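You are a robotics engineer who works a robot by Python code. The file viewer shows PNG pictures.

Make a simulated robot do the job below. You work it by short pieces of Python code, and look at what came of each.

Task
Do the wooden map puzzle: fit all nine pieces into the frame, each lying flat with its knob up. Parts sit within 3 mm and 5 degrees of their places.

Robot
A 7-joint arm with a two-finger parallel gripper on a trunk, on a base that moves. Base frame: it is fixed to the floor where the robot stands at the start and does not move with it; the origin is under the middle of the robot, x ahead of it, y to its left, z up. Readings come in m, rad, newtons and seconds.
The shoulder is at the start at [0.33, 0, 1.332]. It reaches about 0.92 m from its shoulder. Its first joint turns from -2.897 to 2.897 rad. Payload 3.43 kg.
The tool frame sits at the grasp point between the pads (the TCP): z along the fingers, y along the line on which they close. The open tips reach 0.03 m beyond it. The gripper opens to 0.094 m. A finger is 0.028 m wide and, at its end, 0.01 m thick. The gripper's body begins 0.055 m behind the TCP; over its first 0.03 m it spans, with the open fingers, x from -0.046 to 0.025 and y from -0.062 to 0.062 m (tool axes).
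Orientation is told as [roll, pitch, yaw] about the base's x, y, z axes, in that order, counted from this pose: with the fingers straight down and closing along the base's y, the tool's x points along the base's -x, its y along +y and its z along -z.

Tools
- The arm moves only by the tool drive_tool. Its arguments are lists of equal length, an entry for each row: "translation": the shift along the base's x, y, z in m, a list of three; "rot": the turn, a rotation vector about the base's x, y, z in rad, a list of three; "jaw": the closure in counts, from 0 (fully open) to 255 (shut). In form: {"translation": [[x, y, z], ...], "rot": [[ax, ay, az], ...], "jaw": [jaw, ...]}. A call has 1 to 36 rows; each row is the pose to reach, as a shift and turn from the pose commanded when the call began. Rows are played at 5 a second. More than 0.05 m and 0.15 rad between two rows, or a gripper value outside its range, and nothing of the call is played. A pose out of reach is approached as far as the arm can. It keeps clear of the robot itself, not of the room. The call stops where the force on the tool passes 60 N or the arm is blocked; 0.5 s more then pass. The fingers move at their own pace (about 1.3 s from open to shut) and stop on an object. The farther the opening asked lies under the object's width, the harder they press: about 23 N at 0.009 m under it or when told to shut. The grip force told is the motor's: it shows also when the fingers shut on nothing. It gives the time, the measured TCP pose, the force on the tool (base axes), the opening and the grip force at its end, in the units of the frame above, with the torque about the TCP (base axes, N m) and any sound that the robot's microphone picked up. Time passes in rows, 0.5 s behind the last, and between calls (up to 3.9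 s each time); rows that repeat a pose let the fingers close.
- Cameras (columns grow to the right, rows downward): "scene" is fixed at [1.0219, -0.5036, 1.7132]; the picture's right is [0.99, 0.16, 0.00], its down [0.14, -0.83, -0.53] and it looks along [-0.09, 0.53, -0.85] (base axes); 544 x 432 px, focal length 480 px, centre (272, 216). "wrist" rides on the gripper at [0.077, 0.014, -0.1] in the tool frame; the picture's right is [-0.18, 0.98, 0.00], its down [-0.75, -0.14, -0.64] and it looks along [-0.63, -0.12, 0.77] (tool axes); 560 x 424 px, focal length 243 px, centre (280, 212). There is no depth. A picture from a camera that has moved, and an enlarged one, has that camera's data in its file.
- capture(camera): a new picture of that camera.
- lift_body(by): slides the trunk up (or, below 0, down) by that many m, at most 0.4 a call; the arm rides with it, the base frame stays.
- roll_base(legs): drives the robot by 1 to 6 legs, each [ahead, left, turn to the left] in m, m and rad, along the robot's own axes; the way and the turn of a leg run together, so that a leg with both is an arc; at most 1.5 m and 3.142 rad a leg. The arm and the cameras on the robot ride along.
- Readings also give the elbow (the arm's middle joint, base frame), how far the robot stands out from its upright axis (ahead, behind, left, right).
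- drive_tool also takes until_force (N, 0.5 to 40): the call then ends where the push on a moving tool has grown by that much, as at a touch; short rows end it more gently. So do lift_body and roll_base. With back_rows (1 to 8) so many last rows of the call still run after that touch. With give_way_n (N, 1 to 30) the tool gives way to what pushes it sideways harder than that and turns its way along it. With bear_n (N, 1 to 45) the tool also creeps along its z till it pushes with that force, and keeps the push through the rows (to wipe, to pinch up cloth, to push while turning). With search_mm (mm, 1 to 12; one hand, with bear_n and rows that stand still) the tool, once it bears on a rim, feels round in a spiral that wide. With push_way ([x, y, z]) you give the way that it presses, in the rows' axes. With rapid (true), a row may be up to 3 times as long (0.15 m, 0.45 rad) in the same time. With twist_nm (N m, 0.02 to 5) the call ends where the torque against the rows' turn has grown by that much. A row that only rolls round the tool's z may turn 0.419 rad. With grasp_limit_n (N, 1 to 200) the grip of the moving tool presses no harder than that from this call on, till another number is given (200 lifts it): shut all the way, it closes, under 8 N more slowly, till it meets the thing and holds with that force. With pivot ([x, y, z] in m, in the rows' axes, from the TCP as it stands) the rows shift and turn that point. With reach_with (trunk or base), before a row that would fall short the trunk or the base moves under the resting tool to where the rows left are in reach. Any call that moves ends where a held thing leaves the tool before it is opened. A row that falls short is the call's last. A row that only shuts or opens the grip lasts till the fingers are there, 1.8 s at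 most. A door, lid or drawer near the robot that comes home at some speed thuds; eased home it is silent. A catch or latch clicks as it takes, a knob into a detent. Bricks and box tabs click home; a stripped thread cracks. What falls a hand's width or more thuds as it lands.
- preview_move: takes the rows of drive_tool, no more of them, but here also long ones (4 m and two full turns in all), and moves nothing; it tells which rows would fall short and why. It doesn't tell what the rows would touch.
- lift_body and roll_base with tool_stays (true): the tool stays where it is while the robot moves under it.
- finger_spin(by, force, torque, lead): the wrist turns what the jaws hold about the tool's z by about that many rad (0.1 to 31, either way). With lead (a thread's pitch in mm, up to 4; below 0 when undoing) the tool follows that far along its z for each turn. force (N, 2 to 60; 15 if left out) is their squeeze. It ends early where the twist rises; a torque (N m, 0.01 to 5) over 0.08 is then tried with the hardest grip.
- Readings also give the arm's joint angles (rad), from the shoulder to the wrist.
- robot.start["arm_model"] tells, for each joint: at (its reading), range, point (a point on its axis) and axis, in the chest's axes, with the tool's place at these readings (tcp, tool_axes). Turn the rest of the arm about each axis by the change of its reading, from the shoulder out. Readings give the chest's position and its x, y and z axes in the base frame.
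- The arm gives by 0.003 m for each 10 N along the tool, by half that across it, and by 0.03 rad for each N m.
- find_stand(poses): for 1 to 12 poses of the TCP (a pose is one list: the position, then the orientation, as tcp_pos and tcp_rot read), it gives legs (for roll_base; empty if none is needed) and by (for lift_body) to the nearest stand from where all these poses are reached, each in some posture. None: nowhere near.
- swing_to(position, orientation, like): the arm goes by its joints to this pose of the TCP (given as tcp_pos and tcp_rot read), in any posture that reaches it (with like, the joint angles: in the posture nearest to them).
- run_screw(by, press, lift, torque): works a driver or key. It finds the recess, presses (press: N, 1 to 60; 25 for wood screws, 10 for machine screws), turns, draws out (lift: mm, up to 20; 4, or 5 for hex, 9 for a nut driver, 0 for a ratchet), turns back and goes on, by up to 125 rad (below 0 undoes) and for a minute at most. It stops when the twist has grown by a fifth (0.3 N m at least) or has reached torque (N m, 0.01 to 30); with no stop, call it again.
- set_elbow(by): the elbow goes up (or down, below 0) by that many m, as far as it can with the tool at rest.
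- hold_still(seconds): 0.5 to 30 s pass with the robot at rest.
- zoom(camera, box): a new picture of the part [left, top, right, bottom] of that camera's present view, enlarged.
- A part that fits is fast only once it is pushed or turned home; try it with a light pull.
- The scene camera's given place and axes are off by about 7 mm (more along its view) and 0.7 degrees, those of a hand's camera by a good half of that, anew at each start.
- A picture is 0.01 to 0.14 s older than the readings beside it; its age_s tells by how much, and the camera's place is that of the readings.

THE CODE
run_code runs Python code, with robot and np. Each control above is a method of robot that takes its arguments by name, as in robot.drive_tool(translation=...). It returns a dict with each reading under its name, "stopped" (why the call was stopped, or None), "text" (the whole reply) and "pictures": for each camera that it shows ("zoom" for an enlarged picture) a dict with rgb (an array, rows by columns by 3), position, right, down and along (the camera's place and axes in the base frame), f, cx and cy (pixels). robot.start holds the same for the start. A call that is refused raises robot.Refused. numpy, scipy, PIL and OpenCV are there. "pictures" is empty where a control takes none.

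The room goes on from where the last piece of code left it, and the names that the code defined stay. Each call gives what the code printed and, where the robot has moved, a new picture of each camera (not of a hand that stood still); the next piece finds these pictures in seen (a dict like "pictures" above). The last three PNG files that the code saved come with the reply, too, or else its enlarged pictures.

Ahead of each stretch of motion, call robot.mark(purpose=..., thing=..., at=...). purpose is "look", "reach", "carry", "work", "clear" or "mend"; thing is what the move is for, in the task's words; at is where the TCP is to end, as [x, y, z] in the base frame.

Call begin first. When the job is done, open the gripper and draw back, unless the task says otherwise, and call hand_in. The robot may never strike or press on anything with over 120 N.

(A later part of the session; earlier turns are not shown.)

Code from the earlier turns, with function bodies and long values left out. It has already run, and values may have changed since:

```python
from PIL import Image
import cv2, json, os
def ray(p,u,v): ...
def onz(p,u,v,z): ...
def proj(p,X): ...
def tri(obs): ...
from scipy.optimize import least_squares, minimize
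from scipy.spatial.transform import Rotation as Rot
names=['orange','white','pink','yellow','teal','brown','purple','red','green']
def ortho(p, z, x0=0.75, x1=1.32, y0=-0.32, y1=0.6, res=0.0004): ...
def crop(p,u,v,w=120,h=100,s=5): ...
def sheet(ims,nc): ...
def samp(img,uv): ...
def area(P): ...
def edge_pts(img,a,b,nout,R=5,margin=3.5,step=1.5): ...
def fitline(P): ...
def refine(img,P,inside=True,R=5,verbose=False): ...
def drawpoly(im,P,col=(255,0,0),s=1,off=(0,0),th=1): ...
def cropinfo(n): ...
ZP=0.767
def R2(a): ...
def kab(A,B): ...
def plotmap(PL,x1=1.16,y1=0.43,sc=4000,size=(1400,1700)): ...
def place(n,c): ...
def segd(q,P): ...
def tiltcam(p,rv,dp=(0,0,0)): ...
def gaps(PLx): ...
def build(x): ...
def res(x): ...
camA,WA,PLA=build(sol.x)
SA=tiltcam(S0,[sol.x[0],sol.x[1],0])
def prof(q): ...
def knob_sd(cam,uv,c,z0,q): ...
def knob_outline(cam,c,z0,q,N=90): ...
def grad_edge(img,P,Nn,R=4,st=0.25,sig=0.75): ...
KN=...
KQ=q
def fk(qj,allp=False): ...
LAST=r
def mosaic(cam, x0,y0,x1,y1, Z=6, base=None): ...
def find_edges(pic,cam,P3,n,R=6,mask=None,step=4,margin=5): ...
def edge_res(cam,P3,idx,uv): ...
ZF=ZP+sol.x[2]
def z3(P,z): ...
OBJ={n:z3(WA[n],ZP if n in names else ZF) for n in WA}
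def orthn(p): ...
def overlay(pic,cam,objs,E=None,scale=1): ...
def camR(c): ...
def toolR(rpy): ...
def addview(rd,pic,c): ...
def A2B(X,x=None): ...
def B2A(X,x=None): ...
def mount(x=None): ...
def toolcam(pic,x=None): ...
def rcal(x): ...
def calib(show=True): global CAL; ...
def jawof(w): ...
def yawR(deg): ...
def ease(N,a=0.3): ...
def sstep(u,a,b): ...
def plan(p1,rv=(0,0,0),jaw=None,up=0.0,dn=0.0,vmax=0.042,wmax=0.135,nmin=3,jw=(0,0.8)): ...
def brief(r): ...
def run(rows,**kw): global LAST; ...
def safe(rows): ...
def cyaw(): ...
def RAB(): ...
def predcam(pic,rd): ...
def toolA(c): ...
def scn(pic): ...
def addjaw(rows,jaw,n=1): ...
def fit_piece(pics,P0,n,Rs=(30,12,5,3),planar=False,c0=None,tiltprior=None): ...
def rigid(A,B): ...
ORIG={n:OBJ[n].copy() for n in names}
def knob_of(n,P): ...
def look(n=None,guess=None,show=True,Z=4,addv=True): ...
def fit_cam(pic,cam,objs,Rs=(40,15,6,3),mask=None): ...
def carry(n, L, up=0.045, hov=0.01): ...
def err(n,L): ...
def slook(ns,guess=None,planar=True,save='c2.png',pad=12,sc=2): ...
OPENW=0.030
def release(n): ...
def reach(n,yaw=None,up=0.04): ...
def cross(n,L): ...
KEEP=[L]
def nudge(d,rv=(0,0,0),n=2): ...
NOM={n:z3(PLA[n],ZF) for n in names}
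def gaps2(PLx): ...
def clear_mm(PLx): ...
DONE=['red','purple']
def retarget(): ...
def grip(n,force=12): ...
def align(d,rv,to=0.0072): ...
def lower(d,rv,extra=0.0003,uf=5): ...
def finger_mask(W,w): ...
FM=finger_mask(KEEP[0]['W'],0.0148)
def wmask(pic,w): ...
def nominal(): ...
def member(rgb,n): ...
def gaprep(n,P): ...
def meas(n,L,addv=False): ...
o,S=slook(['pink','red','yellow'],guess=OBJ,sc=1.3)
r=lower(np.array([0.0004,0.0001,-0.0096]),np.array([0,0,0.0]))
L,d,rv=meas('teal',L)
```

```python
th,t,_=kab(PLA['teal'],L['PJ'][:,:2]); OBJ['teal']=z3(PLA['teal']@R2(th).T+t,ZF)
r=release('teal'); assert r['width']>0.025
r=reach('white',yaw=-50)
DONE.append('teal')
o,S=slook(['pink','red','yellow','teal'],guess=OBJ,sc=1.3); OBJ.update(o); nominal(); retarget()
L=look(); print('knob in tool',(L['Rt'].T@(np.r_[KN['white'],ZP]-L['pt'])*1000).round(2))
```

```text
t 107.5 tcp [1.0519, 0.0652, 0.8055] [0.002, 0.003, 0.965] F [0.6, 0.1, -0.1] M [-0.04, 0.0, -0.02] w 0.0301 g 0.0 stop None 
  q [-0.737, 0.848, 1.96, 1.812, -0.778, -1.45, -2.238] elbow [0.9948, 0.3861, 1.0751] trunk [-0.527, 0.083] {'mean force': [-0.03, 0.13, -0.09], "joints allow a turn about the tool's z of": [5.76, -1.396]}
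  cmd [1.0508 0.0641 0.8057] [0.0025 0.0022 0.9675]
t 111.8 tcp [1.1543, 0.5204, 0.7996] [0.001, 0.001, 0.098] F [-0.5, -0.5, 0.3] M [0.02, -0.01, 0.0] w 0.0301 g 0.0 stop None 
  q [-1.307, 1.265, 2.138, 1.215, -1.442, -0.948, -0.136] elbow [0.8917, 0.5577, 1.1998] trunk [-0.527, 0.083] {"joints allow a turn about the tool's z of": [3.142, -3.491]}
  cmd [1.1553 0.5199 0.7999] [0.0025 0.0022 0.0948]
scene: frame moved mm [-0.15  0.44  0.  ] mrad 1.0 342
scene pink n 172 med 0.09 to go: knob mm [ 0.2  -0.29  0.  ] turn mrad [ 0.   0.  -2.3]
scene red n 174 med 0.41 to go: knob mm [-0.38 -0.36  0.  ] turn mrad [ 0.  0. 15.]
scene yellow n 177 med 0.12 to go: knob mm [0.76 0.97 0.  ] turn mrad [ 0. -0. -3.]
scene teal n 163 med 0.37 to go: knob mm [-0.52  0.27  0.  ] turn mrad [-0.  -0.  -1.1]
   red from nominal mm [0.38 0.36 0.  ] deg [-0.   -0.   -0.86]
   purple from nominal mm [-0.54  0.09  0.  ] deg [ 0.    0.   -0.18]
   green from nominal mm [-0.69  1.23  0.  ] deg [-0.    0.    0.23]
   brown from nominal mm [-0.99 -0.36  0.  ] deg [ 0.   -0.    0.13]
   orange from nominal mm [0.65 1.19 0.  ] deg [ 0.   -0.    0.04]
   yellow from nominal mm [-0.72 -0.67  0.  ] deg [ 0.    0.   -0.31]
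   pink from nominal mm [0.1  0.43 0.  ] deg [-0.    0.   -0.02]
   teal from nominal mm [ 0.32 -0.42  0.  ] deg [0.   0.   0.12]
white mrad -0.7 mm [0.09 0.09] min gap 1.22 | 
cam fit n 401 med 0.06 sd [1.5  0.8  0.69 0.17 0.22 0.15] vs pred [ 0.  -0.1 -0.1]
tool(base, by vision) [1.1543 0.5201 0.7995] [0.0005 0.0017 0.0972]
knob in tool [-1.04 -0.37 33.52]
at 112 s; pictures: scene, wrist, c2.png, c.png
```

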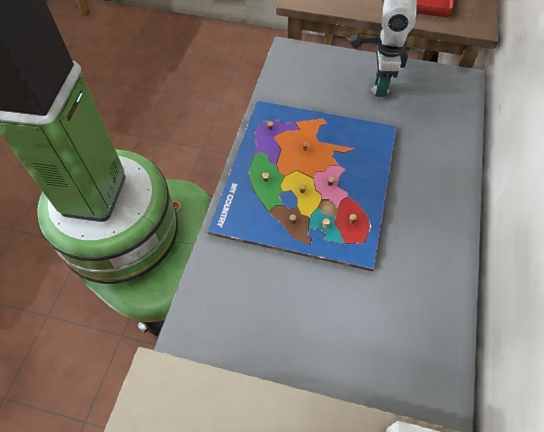

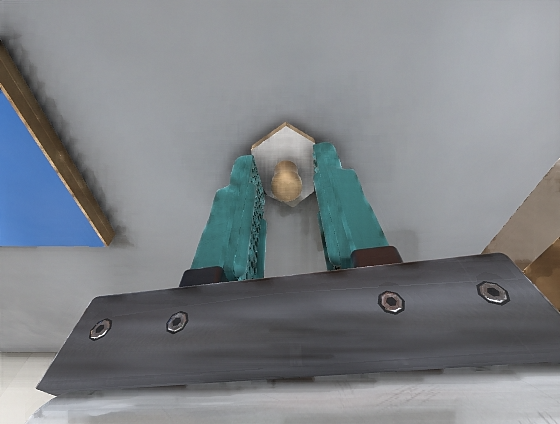

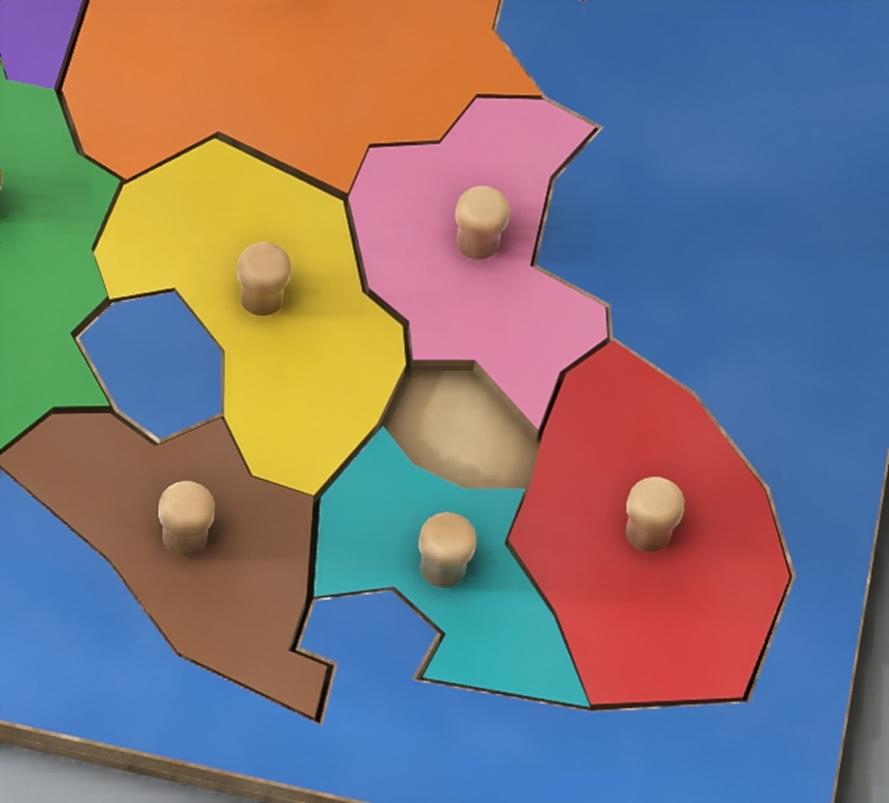

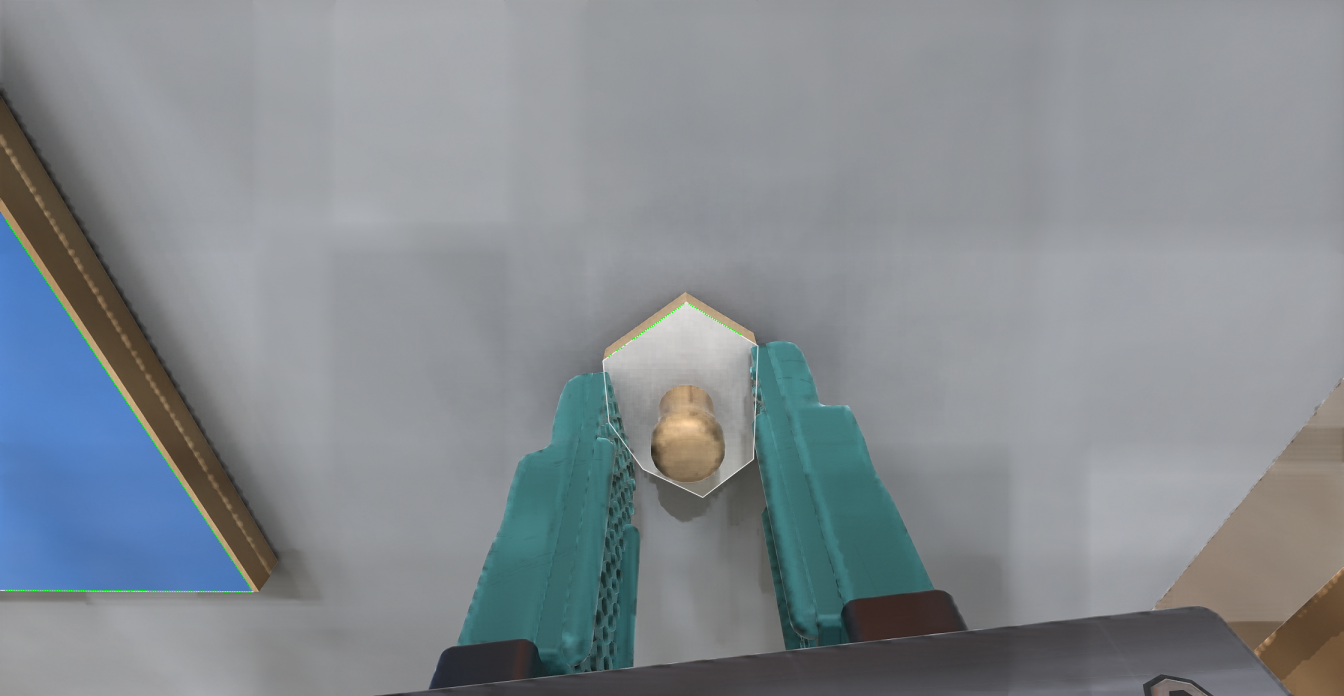

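```python
_member2=member
def member(rgb,n):
    if n!='white': return _member2(rgb,n)
    hsv=cv2.cvtColor(rgb.astype(np.float32)/255,cv2.COLOR_RGB2HSV); return (hsv[...,1]<0.2)&(hsv[...,2]>0.3)
Lpre=L
r=run(dict(translation=[[0,0,0]],rot=[[0,0,0]],jaw=[255]),grasp_limit_n=12)
W=orthn(mosaic('wrist',0,0,560,290,Z=4)); c=Lpre['c']
def fit_white(W,c,P):
    for R_ in (12,5,3):
        idx,uv=find_edges(W,c,P,'white',R_,FM); sel=np.isin(idx,[0,6]); idx,uv=idx[sel],uv[sel]
        kn=knob_of('white',P); O,Nn=knob_outline(c,kn[:2],kn[2],KQ); sel=abs(Nn[:,1])>0.7; e,g=grad_edge(W['rgb'],O[sel],Nn[sel],R=min(R_,6)); e=e[g>5]
        def mk(x): return (P-kn)@Rot.from_rotvec([0,0,x[0]]).as_matrix().T+kn+[x[1],x[2],0]
        s=least_squares(lambda x: np.r_[edge_res(c,mk(x),idx,uv),knob_sd(c,e,kn[:2]+x[1:],kn[2],KQ)*5000],np.zeros(3),loss='cauchy',f_scale=max(.5,R_/6),x_scale=0.001); P=mk(s.x)
    print('white fit',len(idx),len(e),np.median(abs(s.fun)).round(2)); return P,(idx,uv),e
P,Ew,e=fit_white(W,c,OBJ['white'])
Rr,t=rigid(ORIG['white'],P); print(Rr.as_rotvec(),(Lpre['Rt'].T@(knob_of('white',P)-Lpre['pt'])*1000).round(2))
L=dict(Lpre,W=W,P=P,Pc=(P-c['position'])@camR(c))
im=overlay(W,c,{'white':P},{'white':Ew})
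for u in e: cv2.circle(im,tuple(np.round(u-.5).astype(int)),1,(0,0,255),-1)
Image.fromarray(cv2.resize(im[450:880,930:1360],None,fx=2,fy=2)).save('c.png')
```

```text
t 113.2 tcp [1.1551, 0.5199, 0.7986] [0.001, 0.001, 0.098] F [0.5, -0.4, 0.5] M [-0.03, -0.01, -0.01] w 0.015 g 10.7 stop None 
  q [-1.306, 1.264, 2.136, 1.213, -1.442, -0.949, -0.134] elbow [0.8928, 0.5598, 1.2029] trunk [-0.527, 0.083] {'mean force': [0.01, 0.03, 0.27], "joints allow a turn about the tool's z of": [3.142, -3.491]}
  cmd [1.1553 0.5199 0.7999] [0.0025 0.0022 0.0948]
white fit 74 31 0.27
[2.36070851e-28 3.09145883e-29 1.25118844e-03] [-0.68  0.19 33.53]
at 113 s; pictures: scene, wrist, c.png
```

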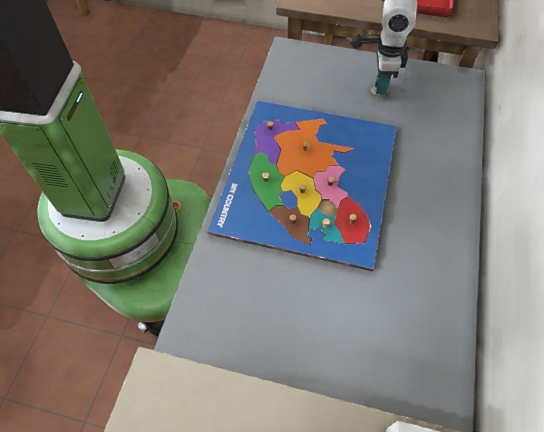

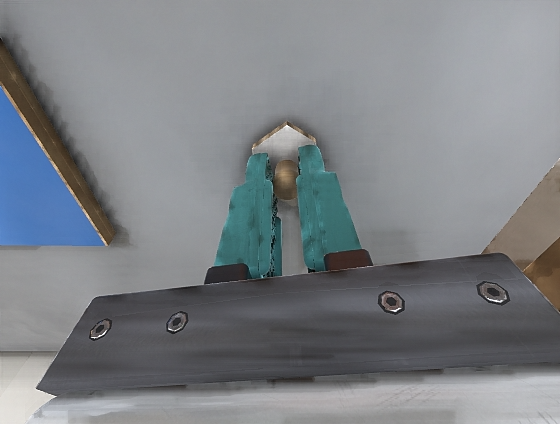

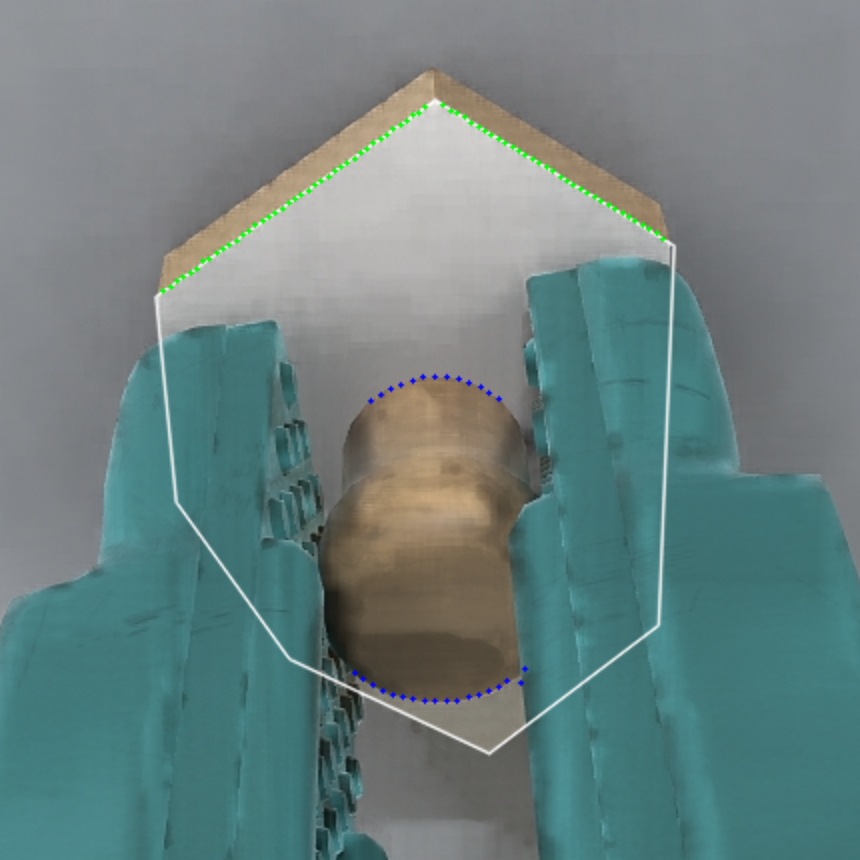

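```python
PcW=L['Pc']
r=carry('white',L,up=0.05)
def meas_white():
    W=orthn(mosaic('wrist',0,0,560,290,Z=4)); ob={a:b for a,b in OBJ.items() if a!='white'}
    c,E,s=fit_cam(W,predcam(W,LAST),ob,Rs=(24,12,6,3),mask=FM); print('cam',len(s.fun),np.median(abs(s.fun)).round(2),A2B(toolA(c)[0]).round(4))
    P,Ew,e=fit_white(W,c,PcW@camR(c).T+c['position']); d,rv=err('white',dict(P=P)); gaprep('white',P)
    ob['white']=P; E['white']=Ew; Image.fromarray(overlay(W,c,ob,E,0.6)).save('c.png')
    U=proj(SA,P); a=np.floor(U.min(0)-14); b=np.ceil(U.max(0)+14); S=scn(mosaic('scene',a[0],a[1],b[0],b[1]))
    im=cv2.resize(S['rgb'],None,fx=3,fy=3,interpolation=cv2.INTER_CUBIC); drawpoly(im,proj(S,P),(0,0,255),3); Image.fromarray(im).save('c2.png')
    return P,d,rv
P,d,rv=meas_white()
```

```text
t 117.5 tcp [1.051, 0.1149, 0.8157] [0.003, -0.001, -0.703] F [-0.3, 0.1, -0.2] M [-0.01, 0.02, -0.02] w 0.015 g 10.9 stop None 
  q [-0.682, 1.152, 2.166, 1.878, -0.946, -1.199, -0.745] elbow [1.045, 0.4116, 1.1589] trunk [-0.527, 0.083] {"joints allow a turn about the tool's z of": [4.189, -3.142]}
  cmd [1.0511 0.1145 0.8158] [ 0.0025  0.0022 -0.7021]
cam 3095 0.36 [1.0504 0.1143 0.8158]
white fit 74 31 0.18
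to go: knob mm [ 0.69  0.2  -9.96] turn mrad [-0.5  1.   0.2]
min gaps {'red': 2.06, 'yellow': 1.01, 'pink': 1.42, 'teal': 0.57}
at 117 s; pictures: scene, wrist, c.png, c2.png
```

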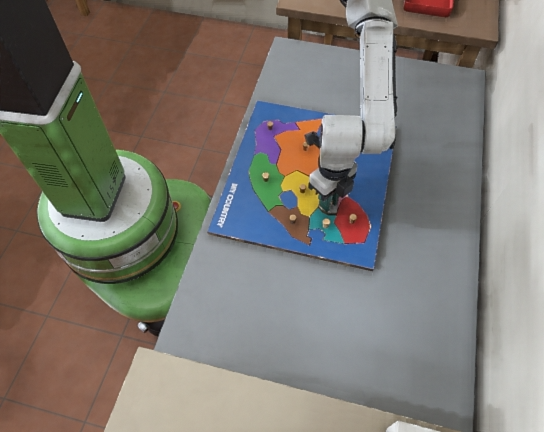

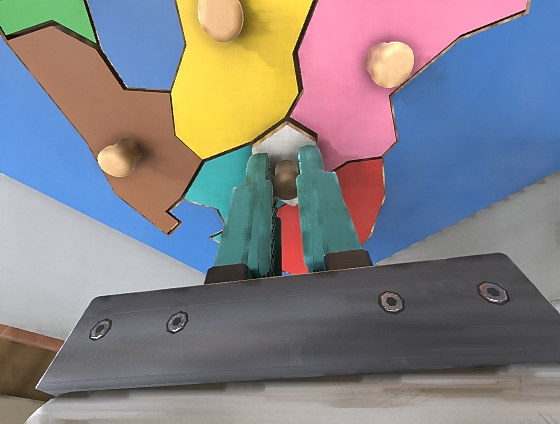

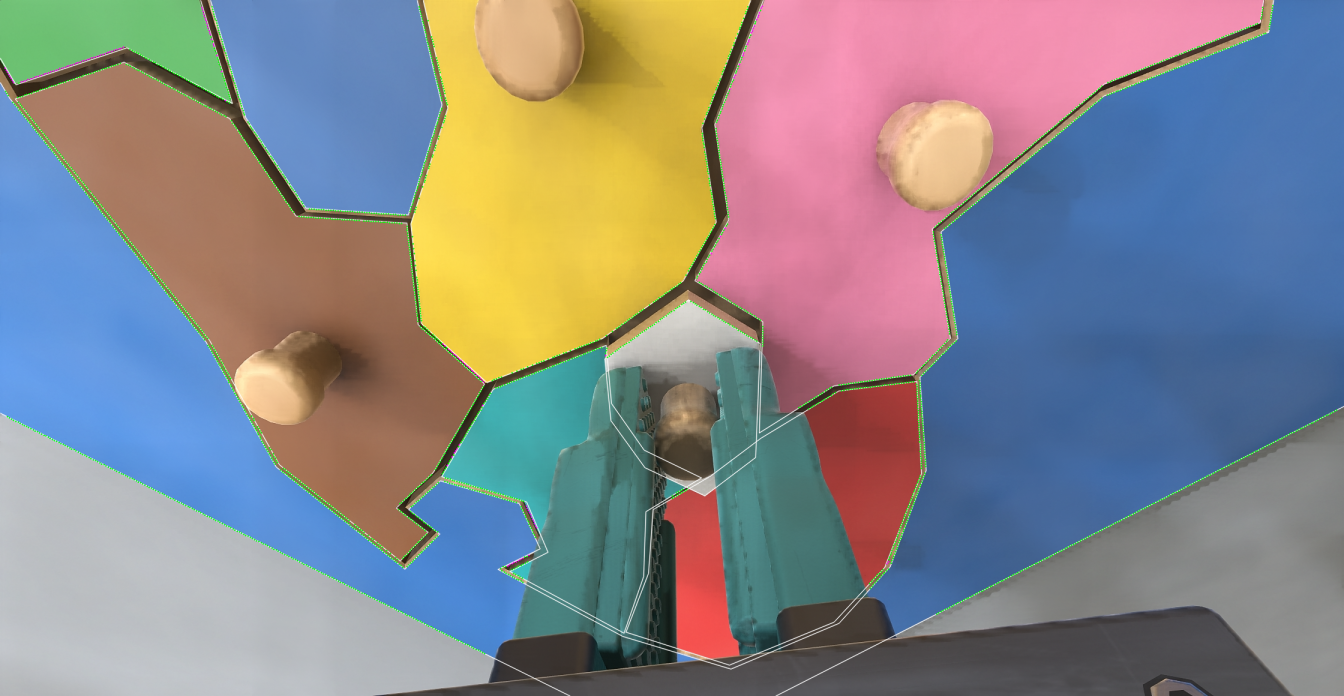

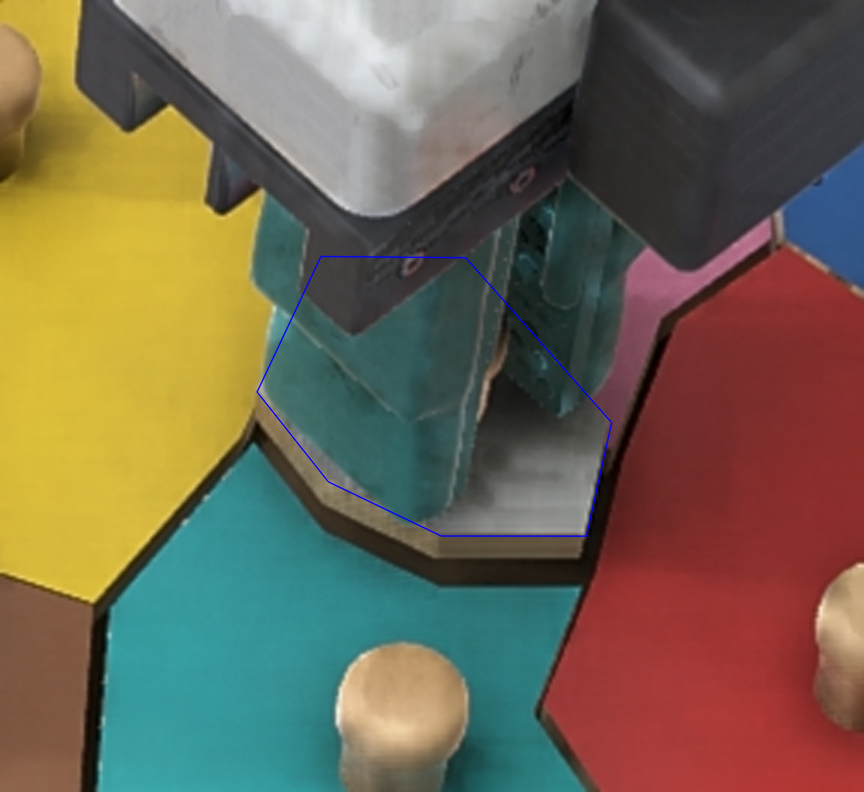

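```python
r=lower(np.array([0.00035,0.0001,-0.0099]),np.zeros(3))
P,d,rv=meas_white()
```

```text
t 119.2 tcp [1.0509, 0.1138, 0.8062] [0.005, -0.001, -0.701] F [-0.9, -0.2, -0.3] M [0.03, 0.01, 0.04] w 0.015 g 10.8 stop None 
  q [-0.681, 1.136, 2.175, 1.854, -0.934, -1.185, -0.737] elbow [1.0455, 0.4119, 1.1594] trunk [-0.527, 0.083] {"joints allow a turn about the tool's z of": [4.189, -3.142]}
  cmd [1.0514 0.1145 0.8057] [ 0.0025  0.0022 -0.7021]
cam 3071 0.38 [1.0507 0.1143 0.8058]
white fit 74 31 0.18
to go: knob mm [0.33 0.16 0.04] turn mrad [-0.4  1.8  0.9]
min gaps {'red': 1.72, 'yellow': 1.35, 'pink': 1.42, 'teal': 0.87}
at 119 s; pictures: scene, wrist, c.png, c2.png
```

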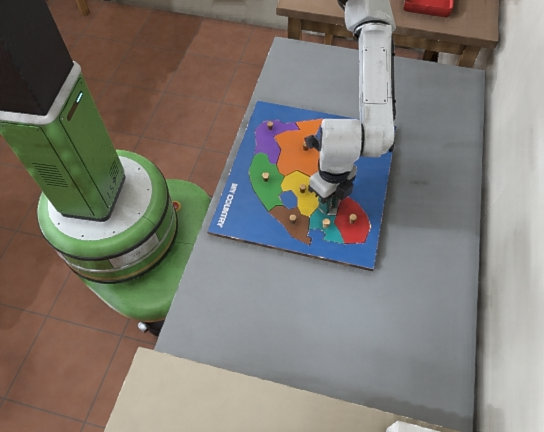

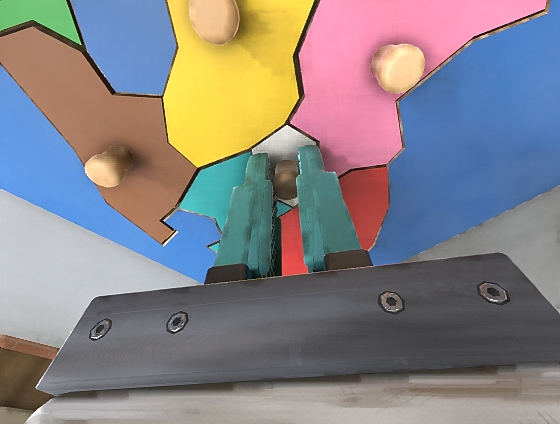

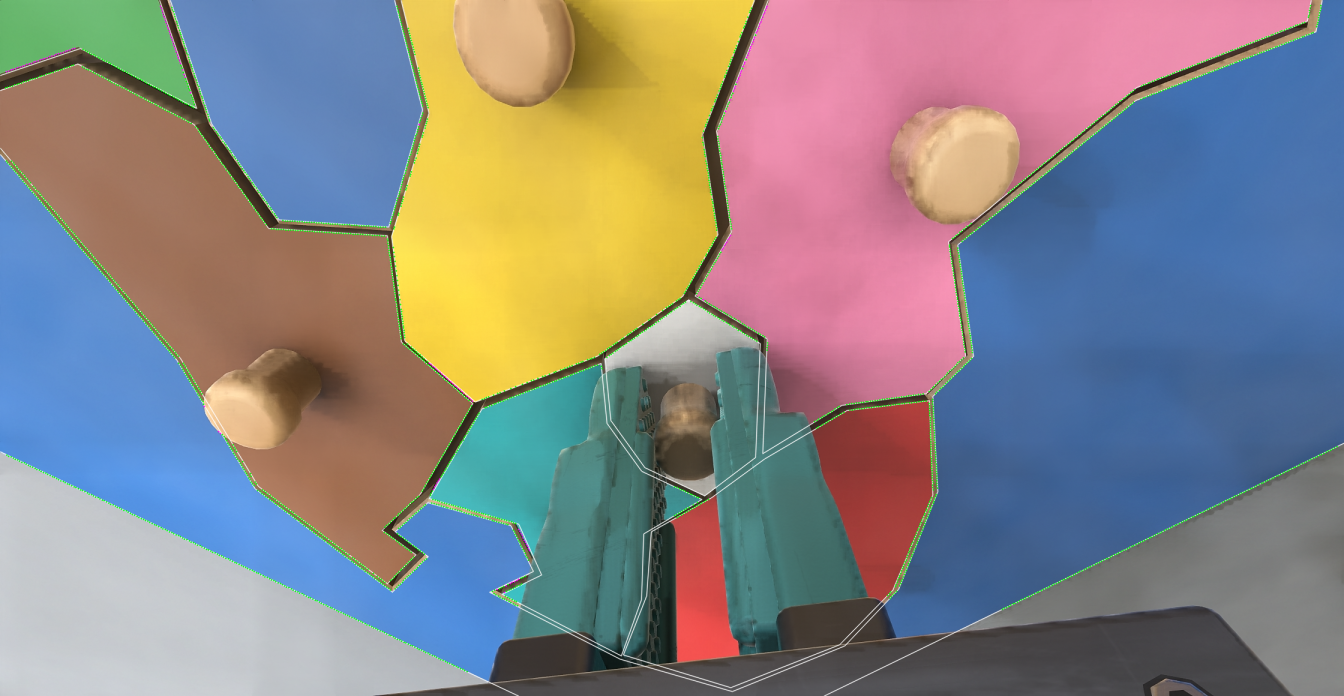

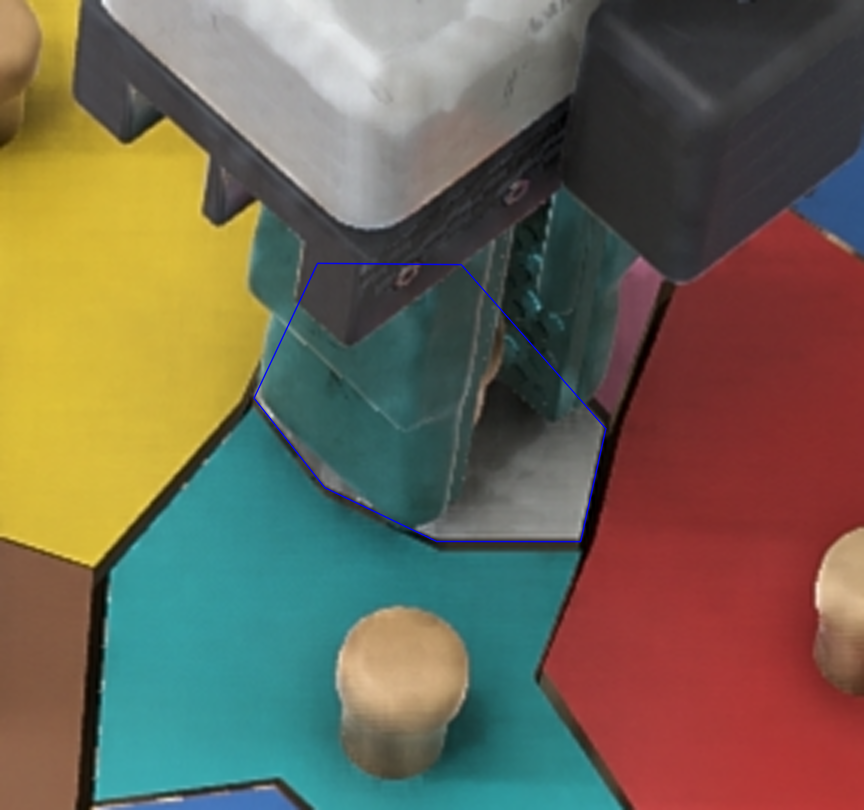

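```python
OBJ['white']=z3(P[:,:2],ZF); DONE.append('white')
pend=np.array([1.06,0.27,0.96])
robot.mark(purpose='clear',thing='white puzzle piece',at=pend.tolist())
r=run(dict(translation=[[0,0,0]],rot=[[0,0,0]],jaw=[int(round(jawof(OPENW)))])); assert r['width']>0.025
r=run(safe(plan(pend,jaw=0,up=0.05,nmin=9,jw=(0.3,0.8))))
S=scn(mosaic('scene',200,90,410,280))
W=orthn(mosaic('wrist',0,0,560,290,Z=4)); m=wmask(W,LAST['width'])
c,E,s=fit_cam(W,predcam(W,LAST),{n:OBJ[n] for n in('hole','les','outer')},Rs=(12,6,3),mask=m)
Pf,_,sf=fit_piece([(S,S,None)],OBJ['outer'],'outer',Rs=(5,3),planar=True); print('frame moved mm',((Pf-OBJ['outer']).mean(0)*1000).round(2))
for n in names:
    P,Ep,sp=fit_piece([(S,S,None)],OBJ[n],n,Rs=(4,3),planar=True); OBJ[n]=P
    P6,E6,s6=fit_piece([(S,S,None),(W,c,m)],P,n,Rs=(3,3)); Rr,_=rigid(NOM[n],P6)
    print(n,'wrist pts',len(E6[1][0]),'top vs frame mm',round((P6[:,2].mean()-ZF)*1000,2),'tilt deg',np.degrees(Rr.as_rotvec()[:2]).round(2))
nominal()
Image.fromarray(S['rgb']).save('c.png')
```

```text
t 119.9 tcp [1.0512, 0.1139, 0.8057] [0.003, -0.001, -0.701] F [0.2, -0.3, 0.1] M [0.0, -0.06, -0.01] w 0.03 g 0.0 stop None 
  q [-0.681, 1.134, 2.175, 1.852, -0.934, -1.183, -0.735] elbow [1.0455, 0.4119, 1.1594] trunk [-0.527, 0.083] {'mean force': [-0.16, 0.11, 0.17], "joints allow a turn about the tool's z of": [4.189, -3.142]}
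  cmd [1.0514 0.1145 0.8057] [ 0.0025  0.0022 -0.7021]
t 122.6 tcp [1.0603, 0.2715, 0.9594] [0.003, -0.001, -0.703] F [-0.4, 0.0, 0.0] M [0.01, 0.02, 0.01] w 0.0939 g 0.1 stop None 
  q [-1.199, 1.44, 2.016, 2.189, -1.192, -1.295, -0.368] elbow [0.9345, 0.5596, 1.2689] trunk [-0.527, 0.083] {"joints allow a turn about the tool's z of": [0.175, -3.142]}
  cmd [1.06 0.27 0.96] [ 0.0025  0.0022 -0.7021]
frame moved mm [0.08 0.   0.  ]
orange wrist pts 253 top vs frame mm -0.03 tilt deg [ 0.02 -0.04]
white wrist pts 27 top vs frame mm 0.01 tilt deg [0.03 0.12]
pink wrist pts 237 top vs frame mm -0.14 tilt deg [0.04 0.15]
yellow wrist pts 118 top vs frame mm -0.1 tilt deg [ 0.12 -0.06]
teal wrist pts 0 top vs frame mm 7.54 tilt deg [-0.25 -0.91]
brown wrist pts 133 top vs frame mm 0.22 tilt deg [-0.97  0.54]
purple wrist pts 65 top vs frame mm -0.19 tilt deg [-0.08  0.05]
red wrist pts 114 top vs frame mm -0.16 tilt deg [ 0.19 -0.78]
green wrist pts 327 top vs frame mm 0.0 tilt deg [0.02 0.09]
   red from nominal mm [0.33 0.36 0.  ] deg [ 0.   -0.   -0.79]
   purple from nominal mm [-0.52  0.11  0.  ] deg [ 0.    0.   -0.18]
   green from nominal mm [-0.69  1.24  0.  ] deg [-0.    0.    0.24]
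   brown from nominal mm [-0.94 -0.37  0.  ] deg [-0.   -0.    0.11]
   orange from nominal mm [0.63 1.18 0.  ] deg [-0.   -0.    0.06]
   yellow from nominal mm [-0.72 -0.66  0.  ] deg [ 0.    0.   -0.32]
   pink from nominal mm [0.1  0.43 0.  ] deg [-0.    0.   -0.02]
   teal from nominal mm [ 0.25 -0.44  0.  ] deg [-0.    0.    0.19]
   white from nominal mm [-0.25  0.08  0.  ] deg [-0.   -0.   -0.08]
at 123 s; pictures: scene, wrist, c.png
```

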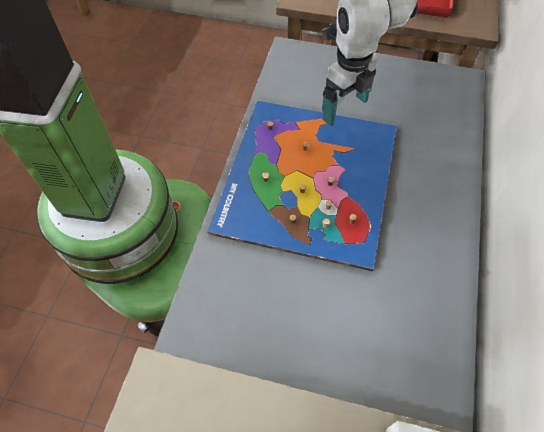

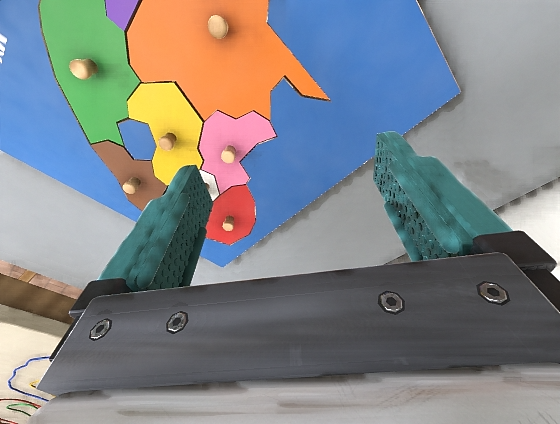

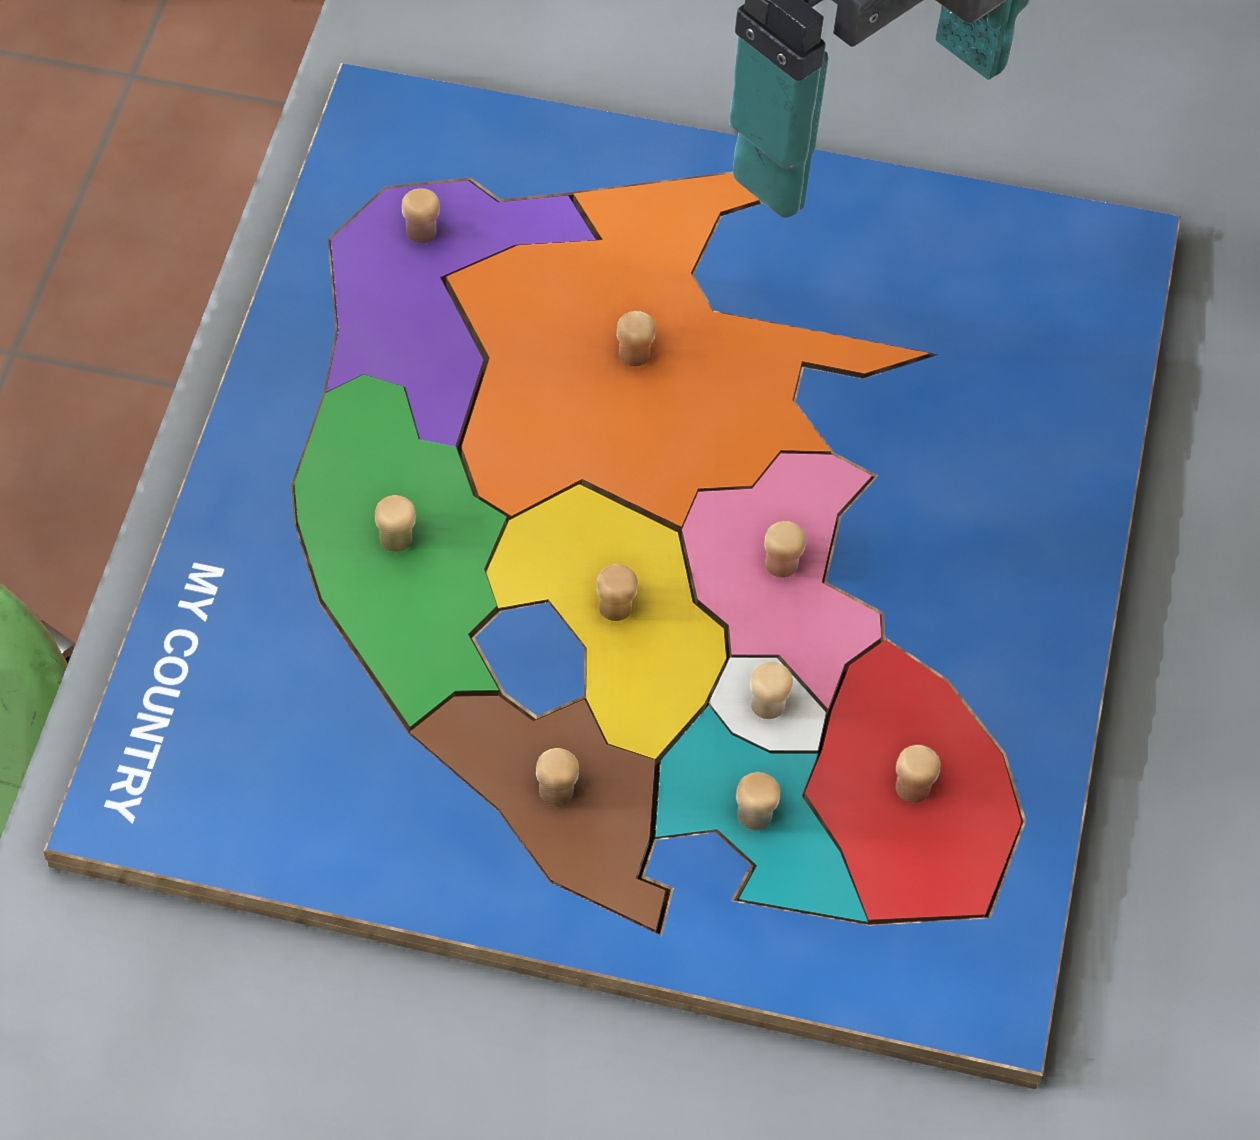

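```python
K=KEEP[-1]
P6,E6,s6=fit_piece([(S,S,None),(K['W'],K['c'],K['m'])],OBJ['teal'],'teal',Rs=(4,3)); Rr,_=rigid(NOM['teal'],P6)
print([len(e[0]) for e in E6],'top vs frame mm',round((P6[:,2].mean()-ZF)*1000,2),np.degrees(Rr.as_rotvec()).round(2),'scene residual px',np.median(abs(edge_res(S,P6,*E6[0]))).round(2))
Image.fromarray(cv2.resize(S['rgb'][620:980,600:1050],None,fx=2.5,fy=2.5,interpolation=cv2.INTER_CUBIC)).save('c.png')
```

```text
[162, 382] top vs frame mm 0.33 [ 0.49 -0.78  0.02] scene residual px 0.49
at 123 s; pictures: c.png
```

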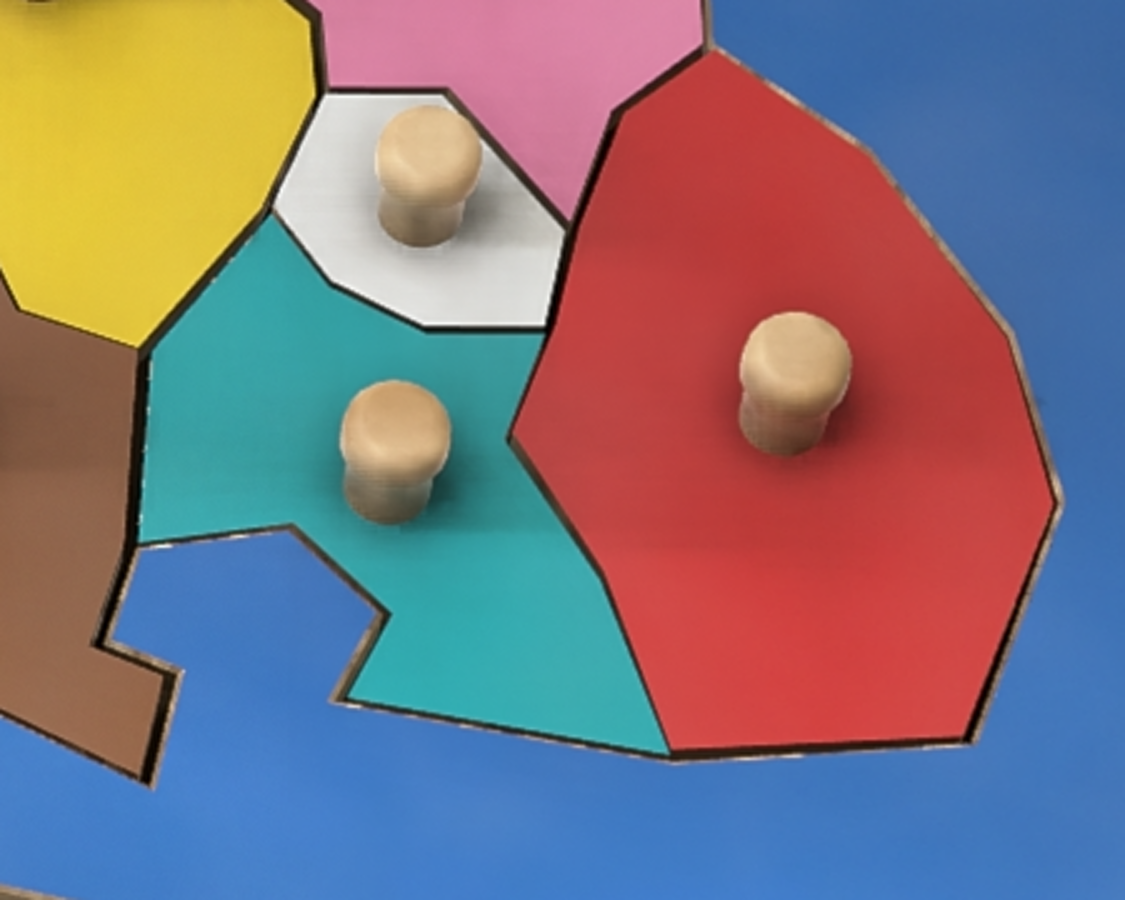

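Request:
hand_in()

```text
Handed in.
```

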